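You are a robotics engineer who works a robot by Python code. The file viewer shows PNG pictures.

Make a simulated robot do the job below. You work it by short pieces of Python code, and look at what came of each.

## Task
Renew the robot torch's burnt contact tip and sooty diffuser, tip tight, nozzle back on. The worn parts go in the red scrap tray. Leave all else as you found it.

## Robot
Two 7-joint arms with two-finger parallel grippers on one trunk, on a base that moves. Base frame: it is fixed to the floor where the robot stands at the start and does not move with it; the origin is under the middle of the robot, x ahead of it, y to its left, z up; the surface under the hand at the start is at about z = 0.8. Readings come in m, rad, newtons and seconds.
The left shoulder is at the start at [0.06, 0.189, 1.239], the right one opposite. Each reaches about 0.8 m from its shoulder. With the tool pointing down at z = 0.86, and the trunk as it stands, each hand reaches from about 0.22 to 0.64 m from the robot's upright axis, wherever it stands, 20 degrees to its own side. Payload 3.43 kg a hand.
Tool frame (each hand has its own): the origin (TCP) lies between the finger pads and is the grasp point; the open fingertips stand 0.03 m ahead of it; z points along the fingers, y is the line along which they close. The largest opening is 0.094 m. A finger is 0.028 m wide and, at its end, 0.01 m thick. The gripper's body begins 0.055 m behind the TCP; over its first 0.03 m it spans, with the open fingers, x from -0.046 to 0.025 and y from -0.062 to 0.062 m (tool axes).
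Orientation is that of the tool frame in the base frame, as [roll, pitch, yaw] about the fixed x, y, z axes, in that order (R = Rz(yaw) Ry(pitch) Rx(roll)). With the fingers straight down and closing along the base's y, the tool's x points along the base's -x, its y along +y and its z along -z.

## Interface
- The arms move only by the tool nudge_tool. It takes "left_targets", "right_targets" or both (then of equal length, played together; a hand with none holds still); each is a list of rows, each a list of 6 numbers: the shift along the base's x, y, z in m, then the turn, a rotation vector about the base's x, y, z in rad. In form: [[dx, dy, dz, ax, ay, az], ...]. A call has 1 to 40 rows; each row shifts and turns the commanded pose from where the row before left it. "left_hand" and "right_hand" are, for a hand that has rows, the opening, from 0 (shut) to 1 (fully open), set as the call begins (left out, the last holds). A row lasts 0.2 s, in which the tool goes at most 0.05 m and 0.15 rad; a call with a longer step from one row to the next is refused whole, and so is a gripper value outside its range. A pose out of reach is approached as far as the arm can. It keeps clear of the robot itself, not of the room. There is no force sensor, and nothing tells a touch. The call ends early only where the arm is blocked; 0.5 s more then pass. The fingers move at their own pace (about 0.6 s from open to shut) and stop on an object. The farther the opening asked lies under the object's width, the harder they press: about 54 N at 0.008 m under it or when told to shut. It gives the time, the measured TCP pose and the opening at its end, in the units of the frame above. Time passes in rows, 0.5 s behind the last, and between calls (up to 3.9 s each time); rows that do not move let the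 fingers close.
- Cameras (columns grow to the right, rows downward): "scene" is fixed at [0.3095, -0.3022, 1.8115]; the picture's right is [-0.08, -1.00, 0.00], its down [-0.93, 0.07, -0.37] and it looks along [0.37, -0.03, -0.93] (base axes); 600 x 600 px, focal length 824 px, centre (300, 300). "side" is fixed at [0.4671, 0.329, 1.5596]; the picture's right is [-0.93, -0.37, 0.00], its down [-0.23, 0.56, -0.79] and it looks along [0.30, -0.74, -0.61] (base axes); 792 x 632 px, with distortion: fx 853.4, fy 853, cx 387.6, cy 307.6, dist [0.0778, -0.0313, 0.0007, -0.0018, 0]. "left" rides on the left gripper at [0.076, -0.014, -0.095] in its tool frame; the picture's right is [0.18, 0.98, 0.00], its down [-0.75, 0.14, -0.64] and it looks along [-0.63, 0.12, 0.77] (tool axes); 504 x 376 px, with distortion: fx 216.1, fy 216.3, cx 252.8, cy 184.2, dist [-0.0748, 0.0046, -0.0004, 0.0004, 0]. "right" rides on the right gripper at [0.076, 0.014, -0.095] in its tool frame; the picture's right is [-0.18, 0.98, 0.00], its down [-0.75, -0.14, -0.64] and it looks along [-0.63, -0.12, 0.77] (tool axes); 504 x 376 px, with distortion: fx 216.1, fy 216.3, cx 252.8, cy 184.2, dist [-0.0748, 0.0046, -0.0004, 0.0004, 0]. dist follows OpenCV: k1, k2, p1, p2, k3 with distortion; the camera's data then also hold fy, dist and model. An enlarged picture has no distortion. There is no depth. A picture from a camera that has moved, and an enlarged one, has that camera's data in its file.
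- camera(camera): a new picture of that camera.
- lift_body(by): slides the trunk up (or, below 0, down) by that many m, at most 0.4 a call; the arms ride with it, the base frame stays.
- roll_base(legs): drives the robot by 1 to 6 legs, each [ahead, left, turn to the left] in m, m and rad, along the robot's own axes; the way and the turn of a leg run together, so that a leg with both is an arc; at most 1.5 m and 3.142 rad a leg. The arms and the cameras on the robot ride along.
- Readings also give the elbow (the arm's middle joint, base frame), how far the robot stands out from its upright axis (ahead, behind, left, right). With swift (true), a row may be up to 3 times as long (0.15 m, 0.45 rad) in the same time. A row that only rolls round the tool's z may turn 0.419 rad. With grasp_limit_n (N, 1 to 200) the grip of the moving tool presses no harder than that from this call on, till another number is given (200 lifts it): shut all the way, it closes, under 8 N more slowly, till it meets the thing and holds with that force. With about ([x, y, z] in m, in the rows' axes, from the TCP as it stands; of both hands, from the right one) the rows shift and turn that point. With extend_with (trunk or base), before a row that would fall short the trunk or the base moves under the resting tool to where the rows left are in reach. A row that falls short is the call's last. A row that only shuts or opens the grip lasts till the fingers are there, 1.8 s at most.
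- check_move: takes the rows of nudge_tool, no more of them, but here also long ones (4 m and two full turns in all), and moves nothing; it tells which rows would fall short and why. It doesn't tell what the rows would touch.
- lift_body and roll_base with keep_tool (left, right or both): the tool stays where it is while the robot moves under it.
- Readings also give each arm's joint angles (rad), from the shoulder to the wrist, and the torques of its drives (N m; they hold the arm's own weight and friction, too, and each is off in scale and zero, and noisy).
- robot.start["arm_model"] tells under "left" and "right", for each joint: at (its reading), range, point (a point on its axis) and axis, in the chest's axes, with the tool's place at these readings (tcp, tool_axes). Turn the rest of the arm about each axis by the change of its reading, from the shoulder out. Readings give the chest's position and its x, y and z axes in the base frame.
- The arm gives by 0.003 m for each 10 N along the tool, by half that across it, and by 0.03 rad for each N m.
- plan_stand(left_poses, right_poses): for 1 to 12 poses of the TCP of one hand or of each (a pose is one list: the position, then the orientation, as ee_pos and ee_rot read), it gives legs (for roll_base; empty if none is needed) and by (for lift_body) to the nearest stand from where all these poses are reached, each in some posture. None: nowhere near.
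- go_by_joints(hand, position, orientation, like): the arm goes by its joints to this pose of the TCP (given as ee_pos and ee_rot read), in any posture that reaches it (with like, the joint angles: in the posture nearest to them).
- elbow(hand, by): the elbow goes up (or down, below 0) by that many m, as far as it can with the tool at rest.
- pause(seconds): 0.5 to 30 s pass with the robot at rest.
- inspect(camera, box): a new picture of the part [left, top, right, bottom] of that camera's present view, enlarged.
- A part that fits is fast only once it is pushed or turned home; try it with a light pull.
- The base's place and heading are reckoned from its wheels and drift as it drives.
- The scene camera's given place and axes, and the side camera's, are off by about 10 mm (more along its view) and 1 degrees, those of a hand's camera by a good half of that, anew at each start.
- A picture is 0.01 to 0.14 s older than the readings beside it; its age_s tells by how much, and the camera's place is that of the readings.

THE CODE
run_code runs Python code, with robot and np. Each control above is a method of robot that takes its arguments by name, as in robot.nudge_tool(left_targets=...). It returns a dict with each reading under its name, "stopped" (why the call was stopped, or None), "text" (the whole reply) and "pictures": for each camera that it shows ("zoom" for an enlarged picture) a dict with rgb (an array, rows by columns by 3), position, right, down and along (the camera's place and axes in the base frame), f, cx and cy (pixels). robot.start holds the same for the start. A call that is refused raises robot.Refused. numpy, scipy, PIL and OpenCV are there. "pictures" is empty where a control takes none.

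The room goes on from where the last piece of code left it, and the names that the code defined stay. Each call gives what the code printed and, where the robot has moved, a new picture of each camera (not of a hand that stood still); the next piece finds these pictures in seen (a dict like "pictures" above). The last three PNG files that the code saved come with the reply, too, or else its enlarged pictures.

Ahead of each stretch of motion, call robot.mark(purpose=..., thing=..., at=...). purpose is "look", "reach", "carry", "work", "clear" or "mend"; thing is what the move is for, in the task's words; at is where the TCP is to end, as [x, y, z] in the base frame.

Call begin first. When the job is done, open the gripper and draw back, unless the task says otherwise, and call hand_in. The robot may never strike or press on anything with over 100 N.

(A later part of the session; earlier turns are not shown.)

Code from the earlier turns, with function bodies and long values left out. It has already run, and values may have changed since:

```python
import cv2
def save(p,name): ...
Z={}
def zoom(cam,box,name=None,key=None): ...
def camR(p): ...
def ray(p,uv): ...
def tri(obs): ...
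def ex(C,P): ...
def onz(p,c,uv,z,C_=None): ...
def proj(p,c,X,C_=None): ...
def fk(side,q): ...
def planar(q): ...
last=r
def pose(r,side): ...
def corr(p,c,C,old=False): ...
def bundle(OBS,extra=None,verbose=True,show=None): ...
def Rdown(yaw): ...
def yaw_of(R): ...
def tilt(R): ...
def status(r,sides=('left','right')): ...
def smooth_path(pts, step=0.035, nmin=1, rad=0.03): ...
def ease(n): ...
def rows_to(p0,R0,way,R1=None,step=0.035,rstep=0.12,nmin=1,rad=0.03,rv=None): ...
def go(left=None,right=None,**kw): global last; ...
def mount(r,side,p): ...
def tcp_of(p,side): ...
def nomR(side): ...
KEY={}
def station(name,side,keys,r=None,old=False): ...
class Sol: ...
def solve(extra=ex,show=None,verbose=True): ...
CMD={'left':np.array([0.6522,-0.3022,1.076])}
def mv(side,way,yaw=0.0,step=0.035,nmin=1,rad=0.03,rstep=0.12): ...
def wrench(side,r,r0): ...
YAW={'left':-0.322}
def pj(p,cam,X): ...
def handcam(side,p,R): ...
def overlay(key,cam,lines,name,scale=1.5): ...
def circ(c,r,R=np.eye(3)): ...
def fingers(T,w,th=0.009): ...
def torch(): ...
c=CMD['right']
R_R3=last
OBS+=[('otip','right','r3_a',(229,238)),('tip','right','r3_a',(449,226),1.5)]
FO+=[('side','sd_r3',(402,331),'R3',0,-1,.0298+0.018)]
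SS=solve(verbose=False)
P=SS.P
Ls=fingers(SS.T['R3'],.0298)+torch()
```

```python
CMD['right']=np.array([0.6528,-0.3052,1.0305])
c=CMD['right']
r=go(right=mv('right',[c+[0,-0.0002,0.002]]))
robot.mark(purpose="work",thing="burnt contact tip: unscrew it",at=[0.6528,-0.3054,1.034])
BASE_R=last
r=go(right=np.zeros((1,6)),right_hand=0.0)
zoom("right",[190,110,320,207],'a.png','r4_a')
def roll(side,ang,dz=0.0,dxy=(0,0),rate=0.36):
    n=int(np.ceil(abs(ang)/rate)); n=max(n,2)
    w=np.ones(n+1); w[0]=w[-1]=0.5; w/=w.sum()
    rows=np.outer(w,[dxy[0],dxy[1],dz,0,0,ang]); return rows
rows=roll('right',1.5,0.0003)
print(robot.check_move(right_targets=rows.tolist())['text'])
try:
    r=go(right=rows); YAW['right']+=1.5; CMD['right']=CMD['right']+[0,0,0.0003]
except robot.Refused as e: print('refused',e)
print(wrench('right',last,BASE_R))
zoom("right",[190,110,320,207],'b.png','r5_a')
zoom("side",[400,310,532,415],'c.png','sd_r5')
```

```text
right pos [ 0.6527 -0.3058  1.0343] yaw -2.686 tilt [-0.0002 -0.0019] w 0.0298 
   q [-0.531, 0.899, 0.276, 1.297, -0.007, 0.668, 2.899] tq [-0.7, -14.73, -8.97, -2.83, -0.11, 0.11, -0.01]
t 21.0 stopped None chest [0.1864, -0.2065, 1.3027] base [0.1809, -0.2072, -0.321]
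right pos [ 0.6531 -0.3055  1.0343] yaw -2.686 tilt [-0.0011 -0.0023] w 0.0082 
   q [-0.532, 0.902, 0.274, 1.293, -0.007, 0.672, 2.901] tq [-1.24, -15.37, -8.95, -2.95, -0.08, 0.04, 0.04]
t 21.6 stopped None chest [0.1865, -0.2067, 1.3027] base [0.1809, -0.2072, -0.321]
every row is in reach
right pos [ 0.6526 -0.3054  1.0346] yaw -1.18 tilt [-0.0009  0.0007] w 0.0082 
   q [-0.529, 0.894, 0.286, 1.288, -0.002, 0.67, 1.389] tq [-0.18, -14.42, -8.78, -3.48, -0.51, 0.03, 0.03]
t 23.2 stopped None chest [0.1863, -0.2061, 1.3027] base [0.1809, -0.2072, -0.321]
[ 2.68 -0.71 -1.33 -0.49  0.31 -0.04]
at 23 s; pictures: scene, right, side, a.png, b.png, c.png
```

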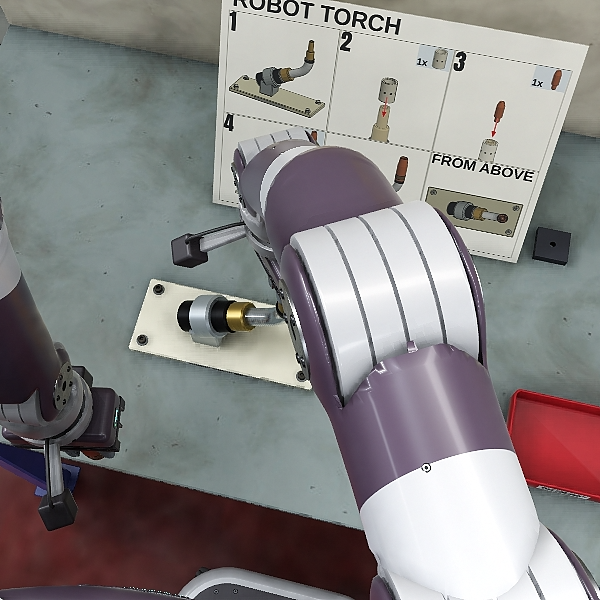

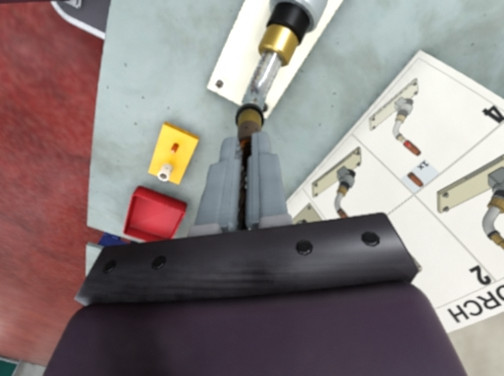

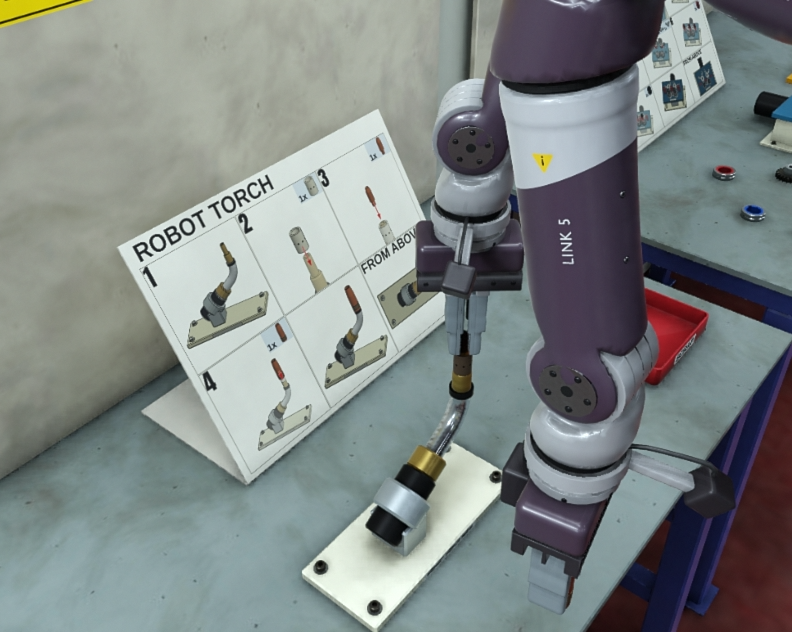

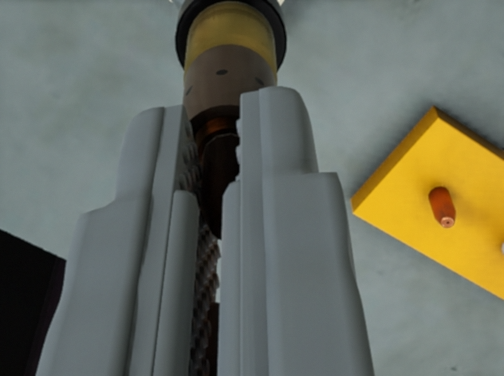

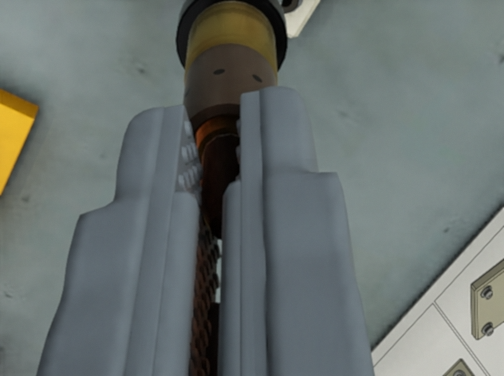

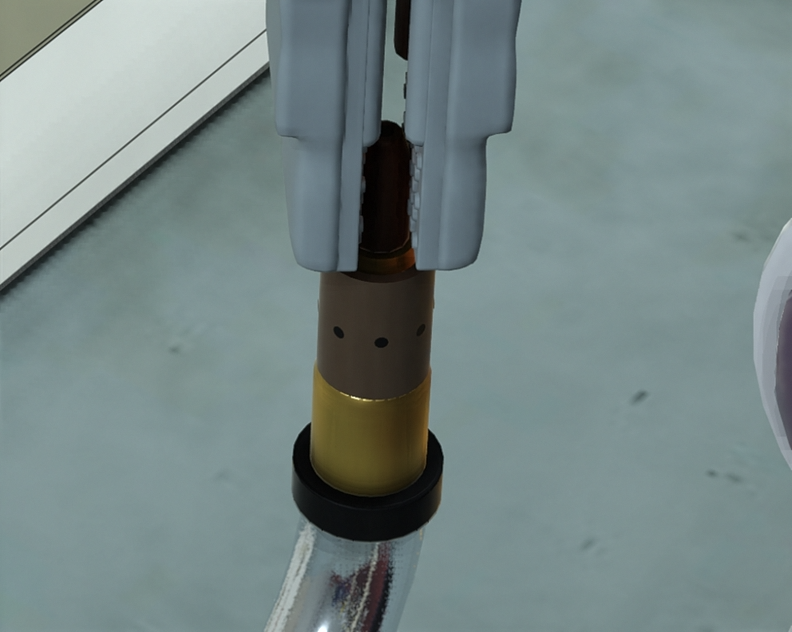

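```python
r=go(right=roll('right',4.3,0.0008,rate=0.4)); YAW['right']+=4.3; CMD['right']=CMD['right']+[0,0,0.0008]
print(wrench('right',last,BASE_R))
zoom("right",[205,115,289,178],'a.png','r6_a')
zoom("side",[400,310,532,415],'b.png','sd_r6')
zoom("left",[10,240,94,303],'c.png','l6_b')
```

```text
right pos [ 0.6526 -0.3046  1.0341] yaw 3.116 tilt [ 0.001  -0.0006] w 0.0082 
   q [-0.529, 0.874, 0.319, 1.269, -0.002, 0.675, -2.906] tq [-0.52, -15.21, -8.51, -2.58, -0.24, 0.31, 0.0]
t 25.9 stopped None chest [0.1873, -0.2067, 1.3016] base [0.1809, -0.2072, -0.321]
[-1.59 -0.77  0.8  -0.09 -0.17 -0.01]
at 26 s; pictures: scene, right, side, a.png, b.png, c.png
```

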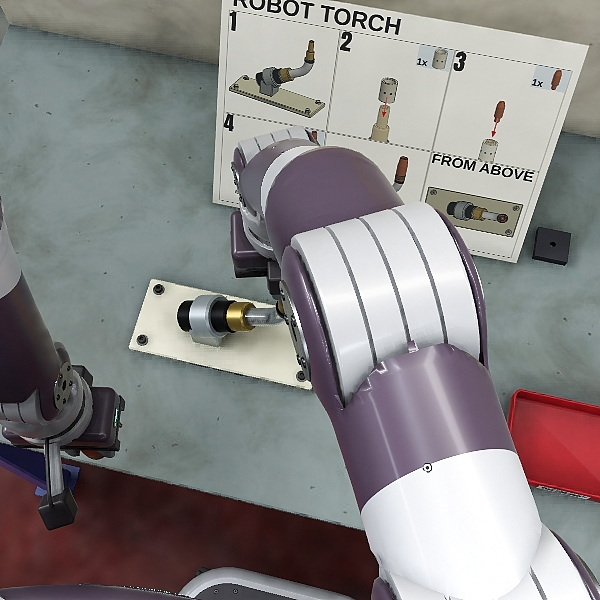

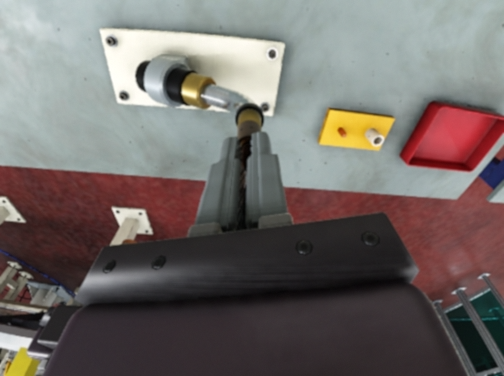

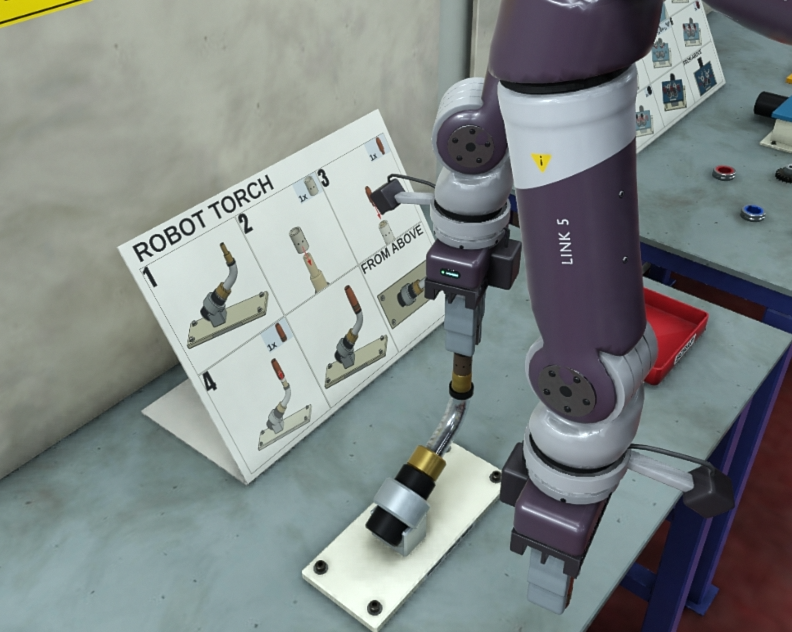

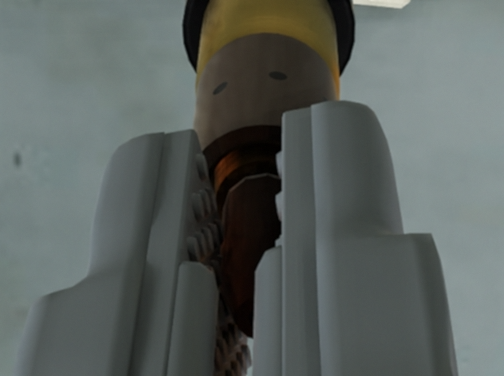

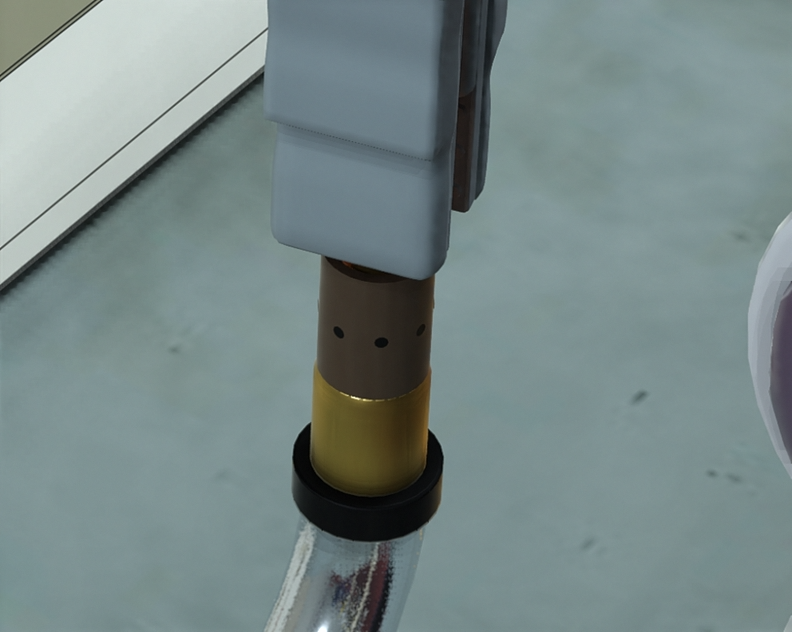

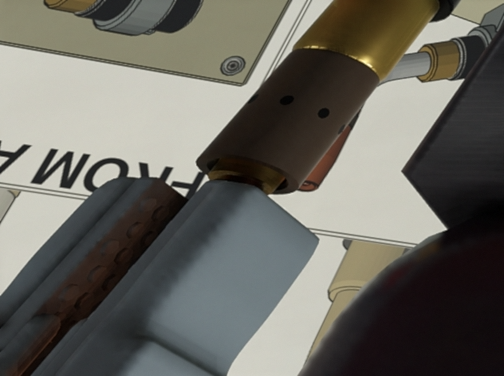

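```python
b=last
c=CMD['right']
r=go(right=mv('right',[c+[0,0,0.0025]]))
print(wrench('right',last,b))
zoom("right",[205,115,289,178],'a.png','r7_a')
zoom("left",[10,240,94,303],'c.png','l7_b')
```

```text
right pos [ 0.6526 -0.3046  1.0341] yaw 3.12 tilt [-0.003   0.0007] w 0.0082 
   q [-0.529, 0.876, 0.319, 1.267, -0.002, 0.679, -2.909] tq [0.61, -16.15, -10.54, -3.95, -0.34, 0.25, -0.05]
t 26.2 stopped None chest [0.1876, -0.2067, 1.3015] base [0.1809, -0.2072, -0.32]
[ 3.92 -1.47  2.9   0.21  0.7   0.04]
at 26 s; pictures: scene, side, a.png, c.png
```

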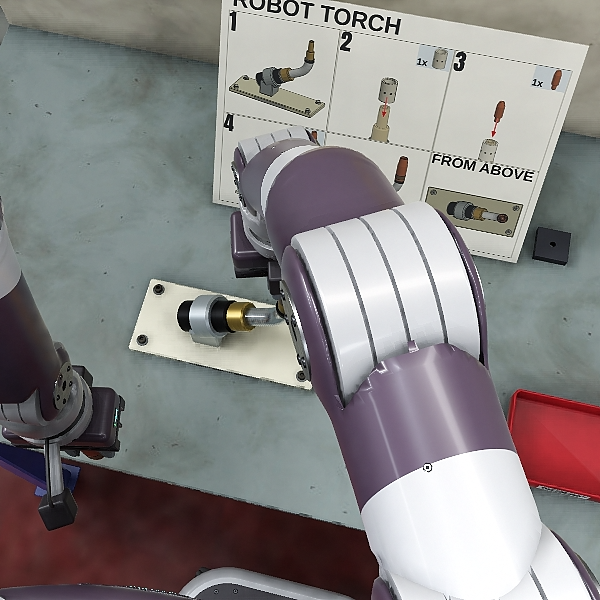

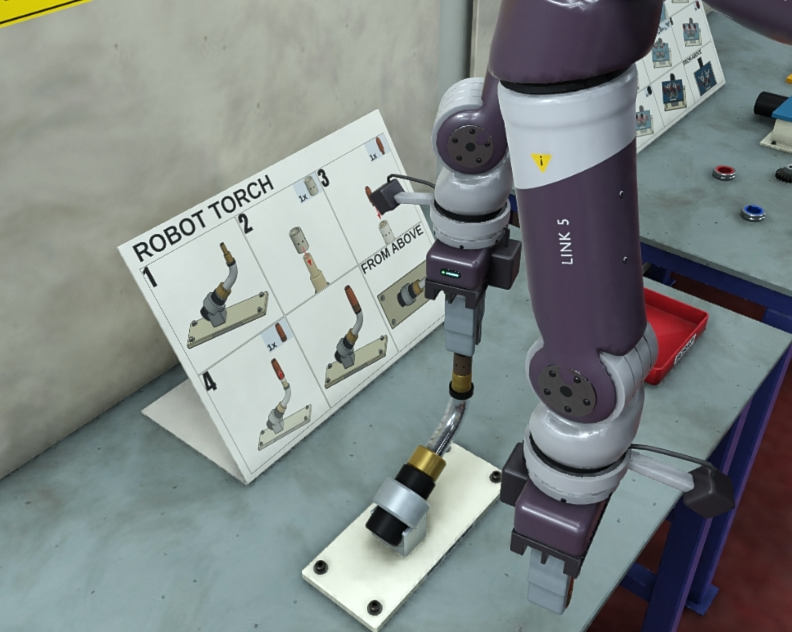

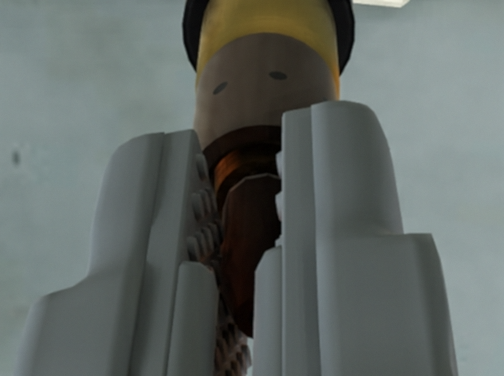

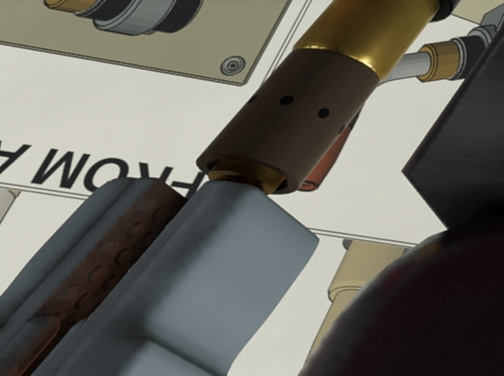

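```python
def rewind(side,ang,dz,opening):
    # first row: let go (and ease off), then roll back
    rows=np.vstack([[0,0,dz,0,0,0],roll(side,ang,0,rate=0.41)])
    r=go(**{side:rows,side+'_hand':opening}); YAW[side]+=ang; CMD[side]=CMD[side]+[0,0,dz]; return r
r=rewind('right',-5.8,-0.0025,0.24)
print(CMD['right'],YAW['right'])
R_R8=last
zoom("right",[190,110,320,207],'a.png','r8_a')
zoom("left",[10,240,94,303],'c.png','l8_b')
```

```text
right pos [ 0.6543 -0.3065  1.0357] yaw -2.686 tilt [-0.0025  0.0005] w 0.0231 
   q [-0.529, 0.866, 0.347, 1.239, -0.002, 0.689, 2.894] tq [-0.42, -14.33, -8.95, -2.9, -0.21, 0.13, -0.06]
t 30.0 stopped None chest [0.1857, -0.2064, 1.3016] base [0.1809, -0.2072, -0.321]
[ 0.6528 -0.3054  1.0336] -2.68
at 30 s; pictures: scene, right, side, a.png, c.png
```

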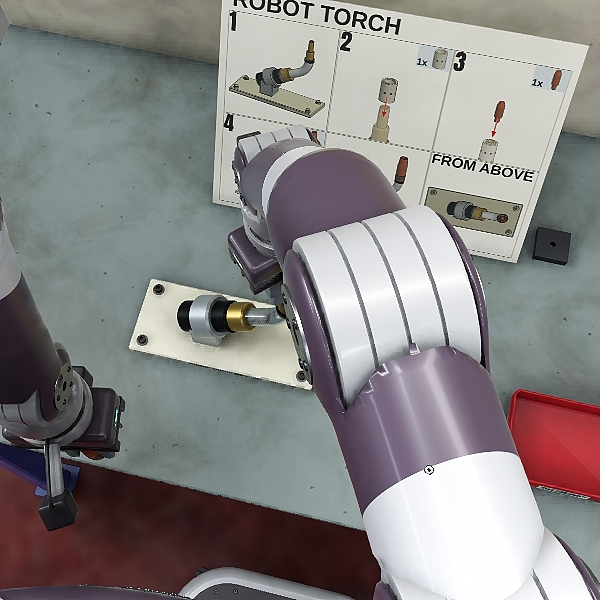

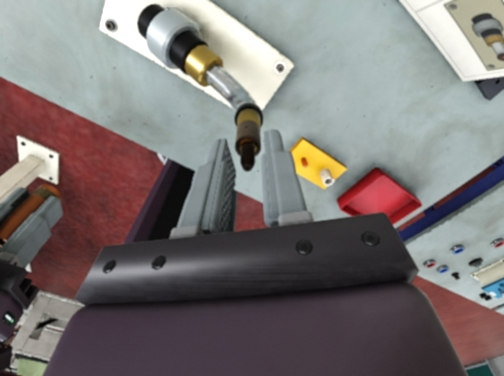

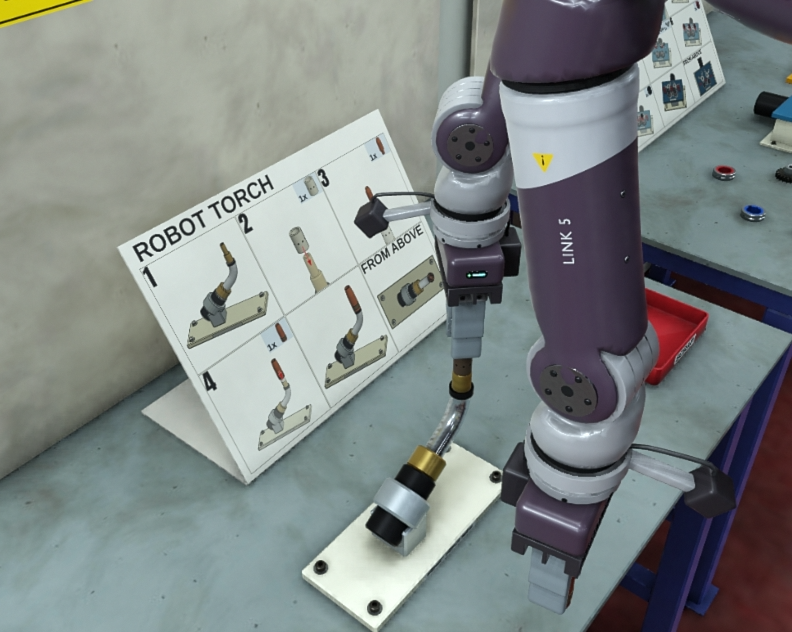

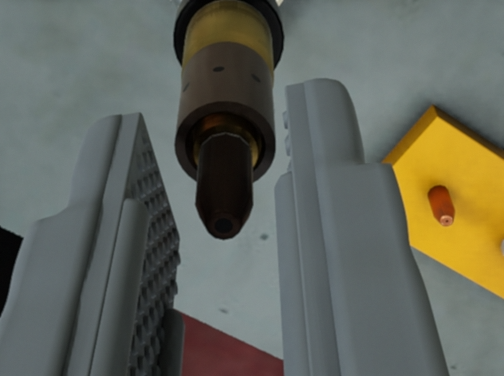

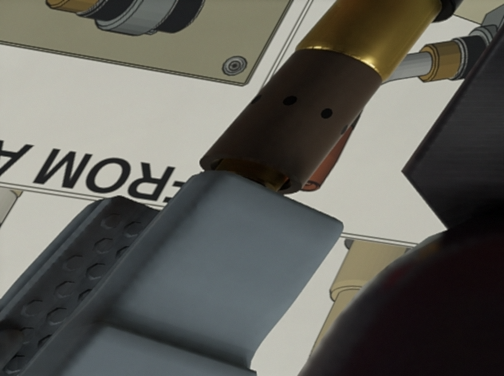

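```python
def match(pa,pb,box,search=40):
    a=cv2.GaussianBlur(pa['rgb'].astype(np.float32),(0,0),1); b=cv2.GaussianBlur(pb['rgb'].astype(np.float32),(0,0),1)
    x0,y0,x1,y1=box; t=a[y0:y1,x0:x1]; X0,Y0=max(0,x0-search),max(0,y0-search)
    m=cv2.matchTemplate(b[Y0:y1+search,X0:x1+search],t,cv2.TM_CCOEFF_NORMED); j,i=np.unravel_index(m.argmax(),m.shape)
    def sub(u,v,w): return 0.5*(u-w)/(u-2*v+w)
    di=sub(*m[j,i-1:i+2]) if 0<i<m.shape[1]-1 else 0; dj=sub(*m[j-1:j+2,i]) if 0<j<m.shape[0]-1 else 0
    return np.array([X0+i+di-x0,Y0+j+dj-y0]),m.max()
def jac(f,X,h=1e-4): return np.array([(f(X+h*e)-f(X-h*e))/(2*h) for e in np.eye(3)]).T
zoom("side",[400,310,532,415],None,'sd_r8')
def offset_vs_R3(kr,ks):
    ds,m1=match(Z['sd_r3'],Z[ks],(300,150,510,230),70); dr,m2=match(Z['r3_a'],Z[kr],(170,30,290,115))
    dt,m3=match(Z['r3_a'],Z[kr],(195,205,265,260))
    p,R=SS.T['R3']; a=P['otip']
    Js=jac(lambda X:pj(Z['sd_r3'],SS.cam['side'],X)[0],p+R@[0,-0.024,0.01])
    Jr=-jac(lambda X:pj(Z['r3_a'],SS.cam['R3'],X)[0],a-[0,0,0.040]+R[:,0]*0.0096)
    d,res,_,_=np.linalg.lstsq(np.vstack([Js,Jr]),np.r_[ds,dr],rcond=None)
    Jt=jac(lambda X:pj(Z['r3_a'],SS.cam['R3'],X)[0],a)
    rise=((dt+Jt@d)[1])/Jt[1,2]
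    print('shifts',ds.round(1),dr.round(1),dt.round(1),np.round([m1,m2,m3],2),'res',res,'\nhand offset mm',(d*1000).round(2),'tip rise mm',round(rise*1000,2)); return d
# near finger is 3.3 mm further in than at the first grip
d=offset_vs_R3('r8_a','sd_r8')
print(tcp_of(Z['r8_a'],'right')[0].round(4))
```

```text
shifts [ -3.8 -42.3] [-2.9 -8.8] [ -5.  -12.8] [0.94 0.97 1.  ] res [16.25546127] 
hand offset mm [ 1.51 -0.52  7.82] tip rise mm 2.6
[ 0.6544 -0.3064  1.0346]
at 30 s; pictures: 093_zoom.png
```

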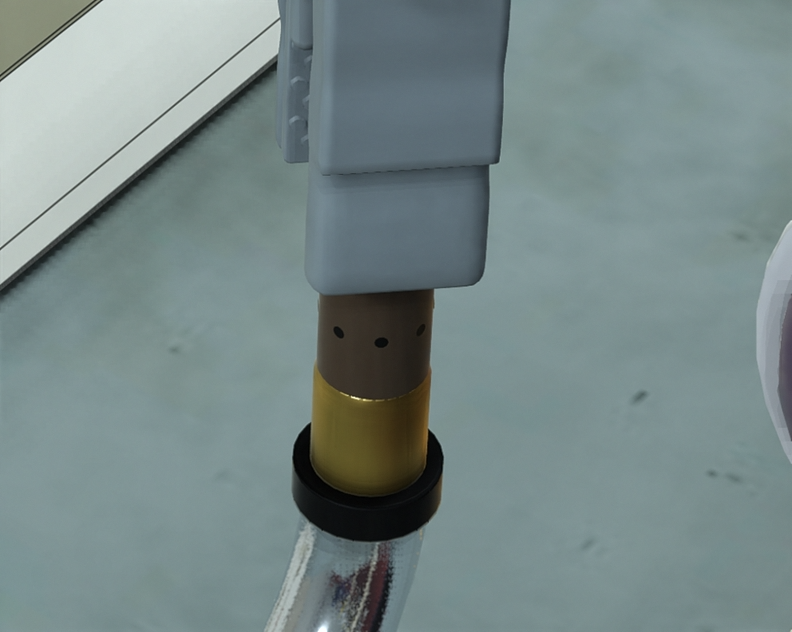

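```python
def offset_vs_R3(kr,ks,w):
    ds,m1=match(Z['sd_r3'],Z[ks],(300,150,510,230),70); dr,m2=match(Z['r3_a'],Z[kr],(170,30,290,115))
    dt,m3=match(Z['r3_a'],Z[kr],(195,205,265,260))
    p,R=SS.T['R3']; a=P['otip']
    Js=jac(lambda X:pj(Z['sd_r3'],SS.cam['side'],X)[0],p+R@[0,-0.024,0.01]); ds=ds-Js@R[:,1]*(0.0298-w)/2
    Jr=-jac(lambda X:pj(Z['r3_a'],SS.cam['R3'],X)[0],a-[0,0,0.040]+R[:,0]*0.0096)
    d,res,_,_=np.linalg.lstsq(np.vstack([Js,Jr]),np.r_[ds,dr],rcond=None)
    Jt=jac(lambda X:pj(Z['r3_a'],SS.cam['R3'],X)[0],a)
    rise=((dt+Jt@d)[1])/Jt[1,2]
    print('res',res,'hand offset mm',(d*1000).round(2),'tip rise mm',round(rise*1000,2)); return d
d=offset_vs_R3('r8_a','sd_r8',0.0231)
```

```text
res [2.51667653] hand offset mm [ 0.66 -0.57  5.32] tip rise mm 1.22
at 30 s; pictures: none, as the robot has not moved
```

```python
def stroke(ang,dz,pre,opening=0.0,bias=0.0):
    rows=np.vstack([np.r_[pre,0,0,0],np.zeros(6),roll('right',ang,dz+bias,rate=0.4)])
    r=go(right=rows,right_hand=opening); YAW['right']+=ang; CMD['right']=CMD['right']+pre+[0,0,dz+bias]; return r
r=go(right=np.array([[-0.0005,0.0005,-0.0015,0,0,0]])); CMD['right']=CMD['right']+[-0.0005,0.0005,-0.0015]
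b=last
r=stroke(5.8,0.00115,np.zeros(3),bias=0.003)
print(wrench('right',last,b),CMD['right'])
zoom("right",[205,115,289,178],'a.png','r9_a')
zoom("left",[10,240,94,303],'c.png','l9_b')
```

```text
right pos [ 0.6529 -0.3047  1.0339] yaw -2.68 tilt [-0.0015 -0.0014] w 0.0231 
   q [-0.529, 0.869, 0.349, 1.237, -0.002, 0.684, 2.89] tq [-0.94, -15.14, -9.43, -3.11, -0.2, 0.15, 0.05]
t 30.7 stopped None chest [0.1857, -0.2065, 1.3016] base [0.1809, -0.2072, -0.321]
right pos [ 0.6518 -0.305   1.0341] yaw 3.123 tilt [-0.001  -0.0016] w 0.0083 
   q [-0.531, 0.857, 0.365, 1.239, -0.002, 0.679, -2.911] tq [-0.96, -18.21, -11.08, -4.14, -0.21, 0.69, -0.03]
t 34.9 stopped None chest [0.1873, -0.206, 1.3038] base [0.1809, -0.2072, -0.321]
[-1.07 -0.29  7.32  0.03  0.31  0.08] [ 0.6523  -0.3049   1.03625]
at 35 s; pictures: scene, right, side, a.png, c.png
```

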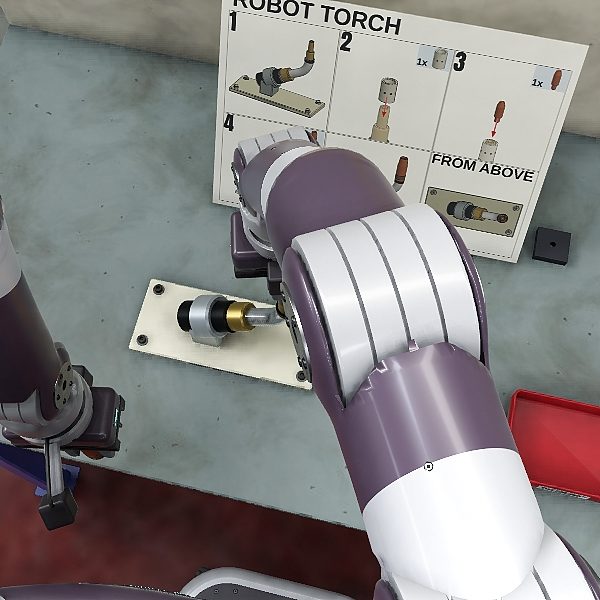

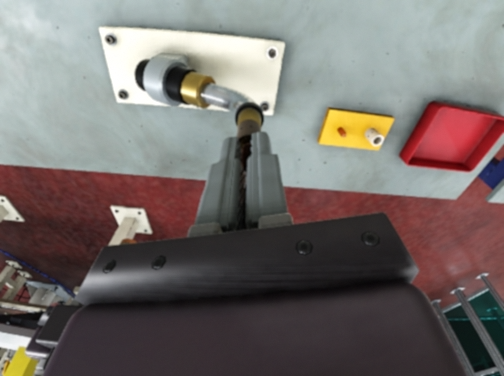

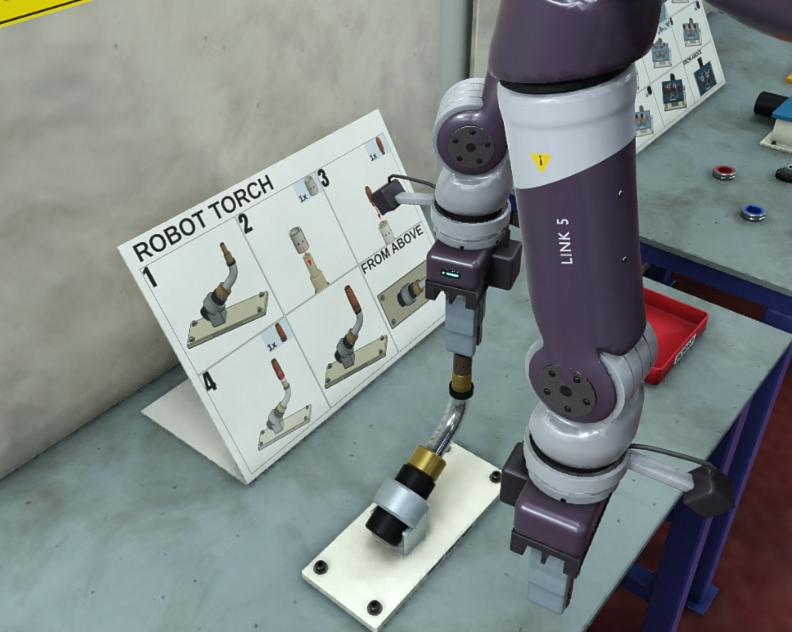

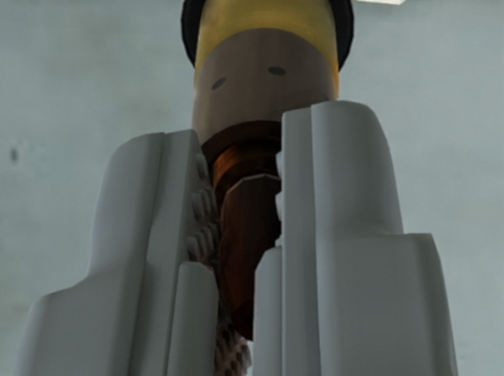

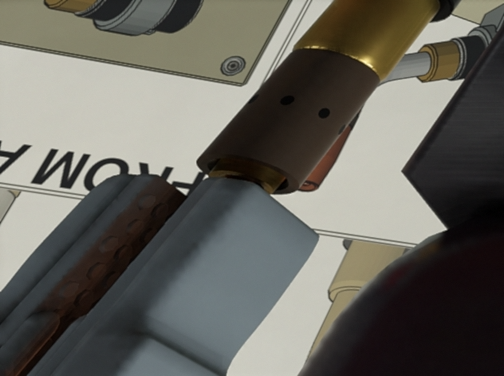

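```python
r=rewind('right',-5.8,-0.003,0.24)
zoom("right",[190,110,320,207],None,'r10_a'); zoom("side",[400,310,532,415],None,'sd_r10')
d=offset_vs_R3('r10_a','sd_r10',last['right_grip_width'])
b=last
if np.linalg.norm(d[:2])<0.0012:
    r=stroke(5.8,0.00115,np.zeros(3),bias=0.003)
    print(wrench('right',last,b),CMD['right'])
zoom("right",[205,115,289,178],'a.png','r11_a')
zoom("left",[10,240,94,303],'c.png','l11_b')
```

```text
right pos [ 0.6519 -0.3055  1.0356] yaw -2.682 tilt [0.0002 0.0019] w 0.0222 
   q [-0.527, 0.862, 0.368, 1.23, 0.002, 0.679, 2.887] tq [-0.83, -14.24, -8.86, -2.75, -0.11, 0.11, -0.03]
t 38.6 stopped None chest [0.1865, -0.2069, 1.3045] base [0.1809, -0.2072, -0.321]
res [5.50038081] hand offset mm [-0.39 -0.77  4.69] tip rise mm 2.29
right pos [ 0.6522 -0.3048  1.0371] yaw 3.123 tilt [-0.002  -0.0006] w 0.0084 
   q [-0.531, 0.846, 0.389, 1.22, -0.002, 0.684, -2.911] tq [-0.5, -18.36, -10.95, -3.63, -0.23, 0.66, -0.02]
t 42.9 stopped None chest [0.1886, -0.2057, 1.3054] base [0.1809, -0.2072, -0.321]
[-2.89 -1.32  9.47 -0.04 -0.09 -0.01] [ 0.6523 -0.3049  1.0374]
at 43 s; pictures: scene, side, a.png, c.png
```

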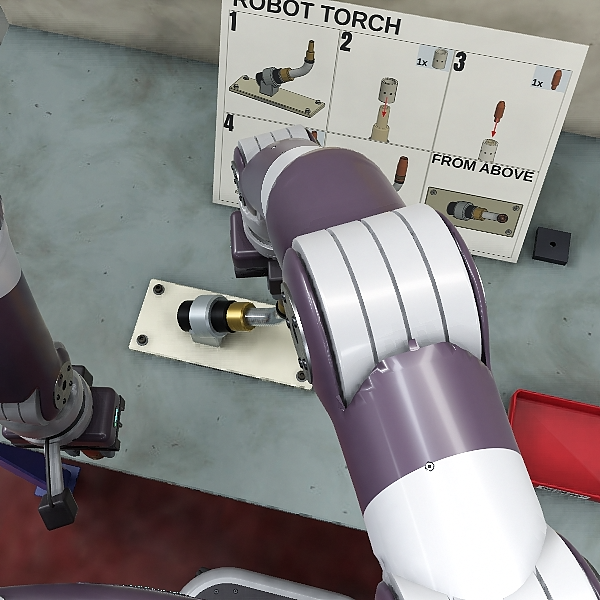

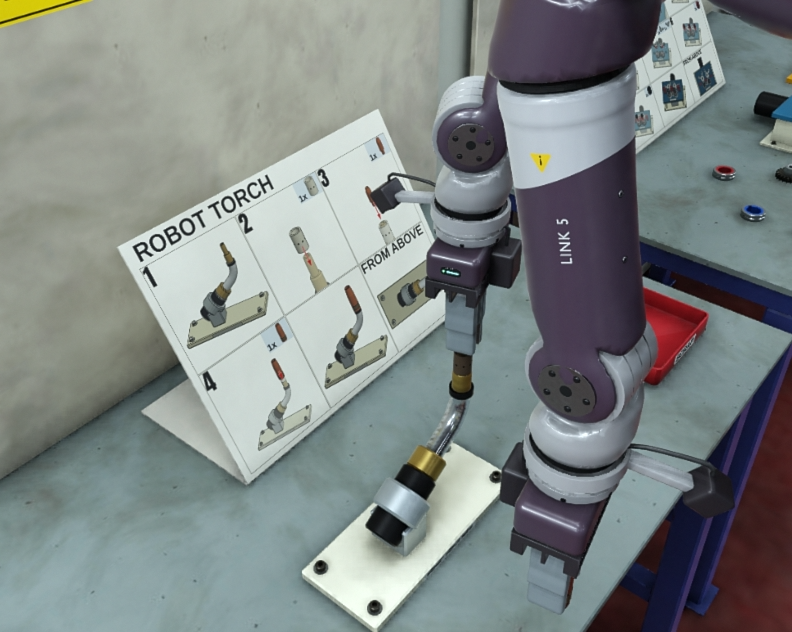

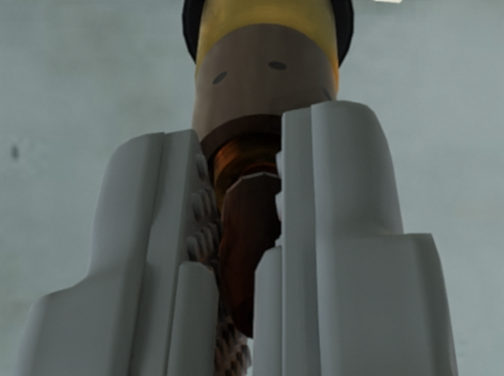

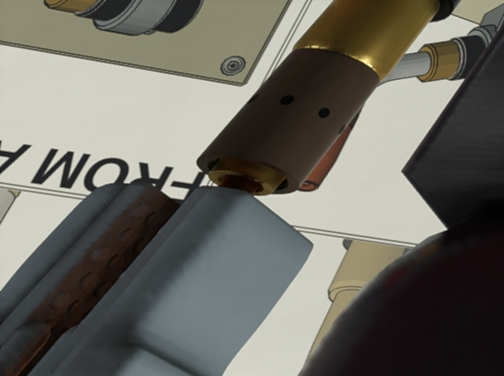

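```python
def unscrew_once(tag):
    r=rewind('right',-5.8,-0.003,0.24)
    zoom("right",[190,110,320,207],None,'r'+tag); zoom("side",[400,310,532,415],None,'sd'+tag)
    d=offset_vs_R3('r'+tag,'sd'+tag,last['right_grip_width'])
    b=last
    if np.linalg.norm(d[:2])<0.0013:
        r=stroke(5.8,0.00115,np.zeros(3),bias=0.003)
        print(wrench('right',last,b),CMD['right'])
    zoom("right",[205,115,289,178],'a.png','r'+tag+'e')
    zoom("left",[10,240,94,303],'c.png','l'+tag+'e')
unscrew_once('12')
```

```text
right pos [ 0.6514 -0.3055  1.0358] yaw -2.684 tilt [ 0.0003 -0.0005] w 0.0224 
   q [-0.527, 0.855, 0.387, 1.216, 0.0, 0.679, 2.892] tq [-0.85, -13.9, -8.91, -3.12, -0.09, 0.27, -0.03]
t 46.7 stopped None chest [0.1864, -0.206, 1.3084] base [0.1809, -0.2072, -0.321]
res [4.47590765] hand offset mm [-0.57 -0.91  5.69] tip rise mm 3.3
right pos [ 0.6525 -0.3045  1.0373] yaw 3.12 tilt [-0.0041 -0.0035] w 0.0085 
   q [-0.531, 0.845, 0.403, 1.206, -0.002, 0.688, -2.908] tq [-0.2, -17.94, -11.59, -3.98, -0.39, 0.88, -0.05]
t 50.9 stopped None chest [0.1872, -0.2061, 1.3071] base [0.1809, -0.2072, -0.321]
[-2.45 -2.02 10.3  -0.14 -0.    0.02] [ 0.6523  -0.3049   1.03855]
at 51 s; pictures: scene, side, a.png, c.png
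```

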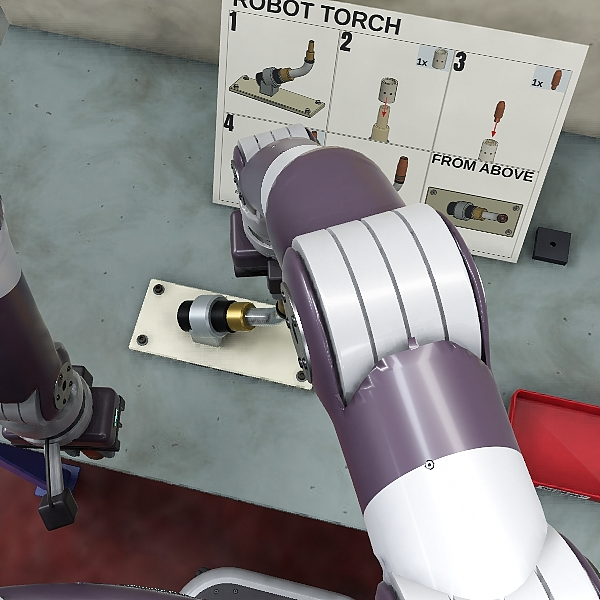

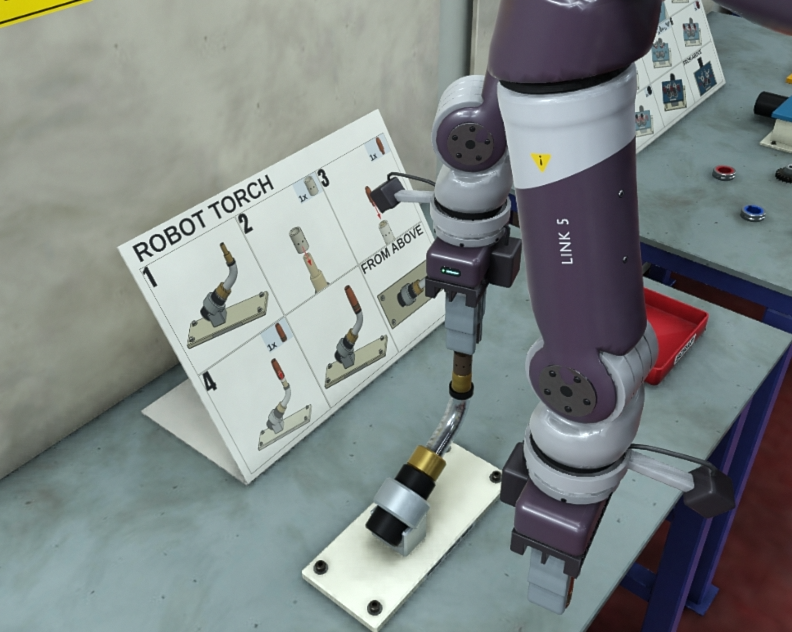

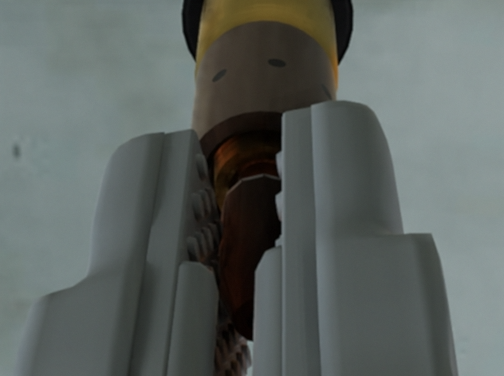

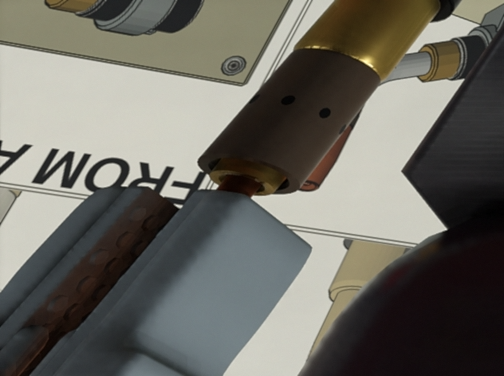

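```python
unscrew_once('13')
```

```text
right pos [ 0.6529 -0.3055  1.0382] yaw -2.686 tilt [ 0.0007 -0.0014] w 0.0224 
   q [-0.529, 0.84, 0.414, 1.197, -0.002, 0.688, 2.894] tq [-0.85, -14.8, -8.91, -2.51, -0.21, 0.06, -0.04]
t 54.7 stopped None chest [0.1862, -0.2057, 1.3069] base [0.1809, -0.2072, -0.321]
res [6.21920287] hand offset mm [-0.18 -0.14  7.46] tip rise mm 4.36
right pos [ 0.6514 -0.3047  1.042 ] yaw 3.123 tilt [-0.0011 -0.0066] w 0.0082 
   q [-0.531, 0.829, 0.419, 1.194, -0.009, 0.698, -2.906] tq [-1.29, -14.96, -9.0, -2.99, -0.24, 0.08, 0.08]
t 59.0 stopped None chest [0.1862, -0.2058, 1.3069] base [0.1809, -0.2072, -0.321]
[ 1.02  1.19  0.1  -0.41  0.18 -0.12] [ 0.6523 -0.3049  1.0397]
at 59 s; pictures: scene, right, side, a.png, c.png
```

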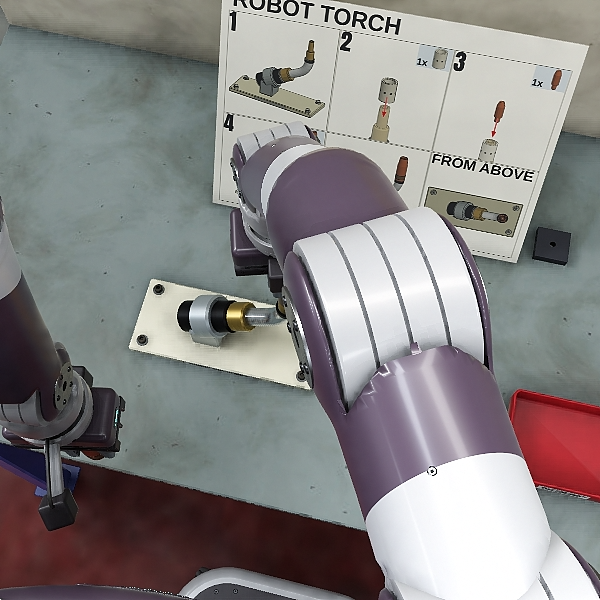

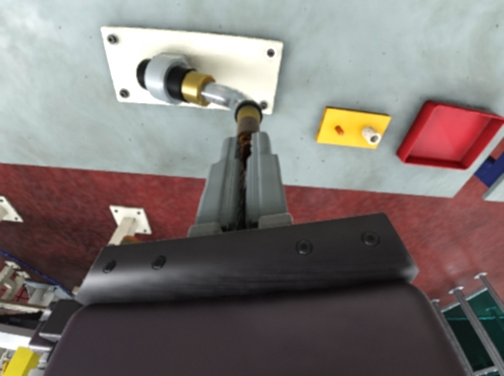

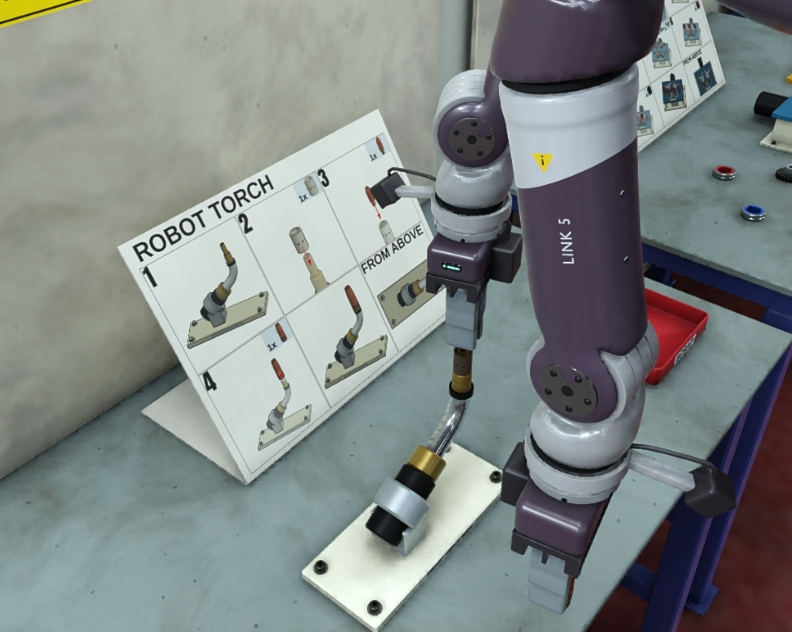

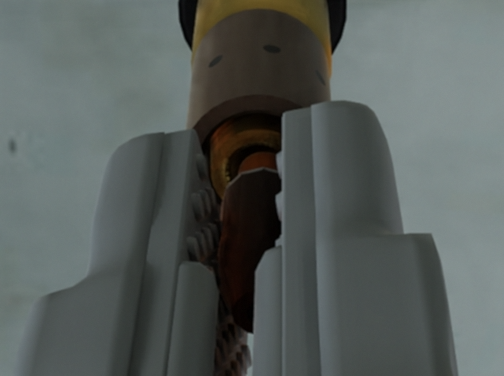

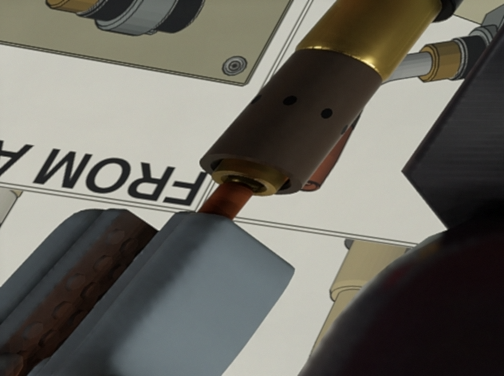

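```python
R_R13=last
zoom("side",[420,320,508,390],'b.png','sd13e')
zoom("right",[385,85,504,185],'a.png','r13t')
def hit(key,cam,uv,z): pos,R=cam; d=R@ray(Z[key],uv); return pos+d*(z-pos[2])/d[2]
def tri2(obs):
    A=np.zeros((3,3));b=np.zeros(3)
    for key,cam,uv in obs:
        d=cam[1]@ray(Z[key],uv); d/=np.linalg.norm(d); M=np.eye(3)-np.outer(d,d); A+=M;b+=M@cam[0]
    return np.linalg.solve(A,b)
print('yellow bottom',[hit('sd_new',SS.cam['side'],(382,552),z).round(4) for z in(0.798,0.80,0.802)],P['yBL'].round(4))
rim=[hit('sd_tray',SS.cam['side'],uv,0.828) for uv in [(422,400),(567,260),(764,340),(627,494)]]
print(np.round(rim,3),np.mean(rim,0).round(3))
print(tri2([('sd_tray',SS.cam['side'],(627,494)),('r0_a',SS.cam['R0'],(233,88))]).round(3),tri2([('sd_tray',SS.cam['side'],(424,400)),('r0_a',SS.cam['R0'],(229,192))]).round(3))
```

```text
yellow bottom [array([ 0.5278, -0.3968,  0.798 ]), array([ 0.5277, -0.3949,  0.8   ]), array([ 0.5275, -0.393 ,  0.802 ])] [ 0.5285 -0.3958  0.8101]
[[ 0.567 -0.58   0.828]
 [ 0.521 -0.718  0.828]
 [ 0.419 -0.685  0.828]
 [ 0.466 -0.546  0.828]] [ 0.493 -0.632  0.828]
[ 0.466 -0.543  0.83 ] [ 0.566 -0.578  0.829]
at 59 s; pictures: b.png, a.png
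```

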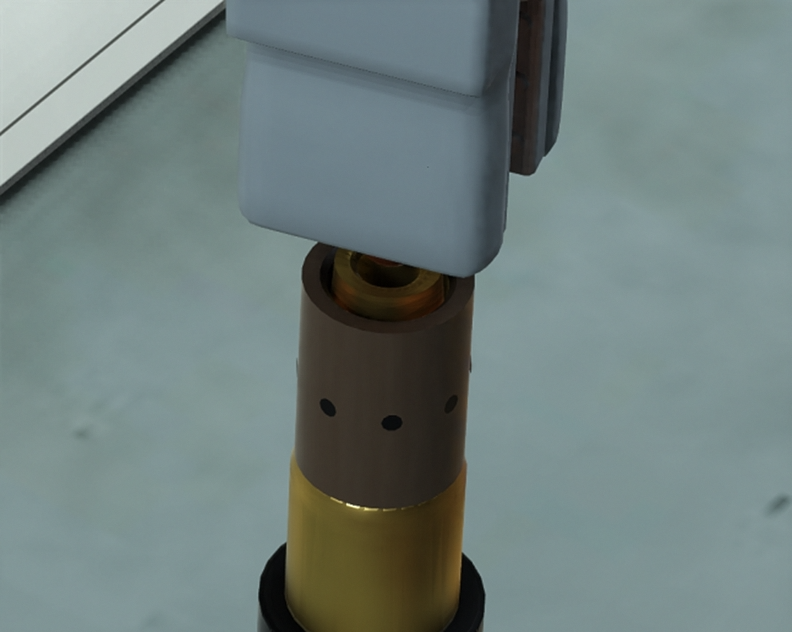

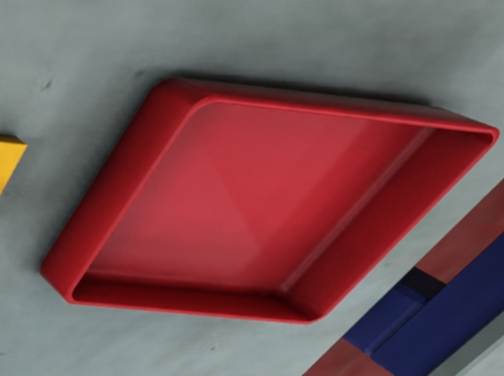

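```python
CMD['right']=np.array([0.6522,-0.3049,1.0412]); c=CMD['right']; sv=dict(CMD)
rr=mv('right',[c+[0,0,0.035],[0.56,-0.50,1.03],[0.486,-0.655,0.93],[0.486,-0.655,0.850]],yaw=2.1-YAW['right'],step=0.042,rad=0.04)
ck=robot.check_move(right_targets=rr.tolist())['text']; print(len(rr),ck)
if 'every row' in ck:
    robot.mark(purpose="carry",thing="burnt contact tip to the red scrap tray",at=[0.486,-0.655,0.850])
    r=go(right=rr); YAW['right']=2.1
    zoom("right",[190,90,320,187],'a.png','r14')
    zoom("side",[420,320,508,390],'b.png','sd_bare')
    zoom("left",[10,240,94,303],'c.png','l_bare')
else: CMD.update(sv)
```

```text
16 every row is in reach
right pos [ 0.4852 -0.6559  0.8515] yaw 2.106 tilt [-0.001   0.0006] w 0.0082 
   q [0.37, 1.117, 0.623, 1.152, 0.0, 0.25, -2.794] tq [-0.72, -13.52, -6.68, -1.37, -0.23, 0.2, 0.08]
t 62.7 stopped None chest [0.1856, -0.2065, 1.3024] base [0.1809, -0.2072, -0.321]
at 63 s; pictures: scene, right, side, a.png, b.png, c.png
```

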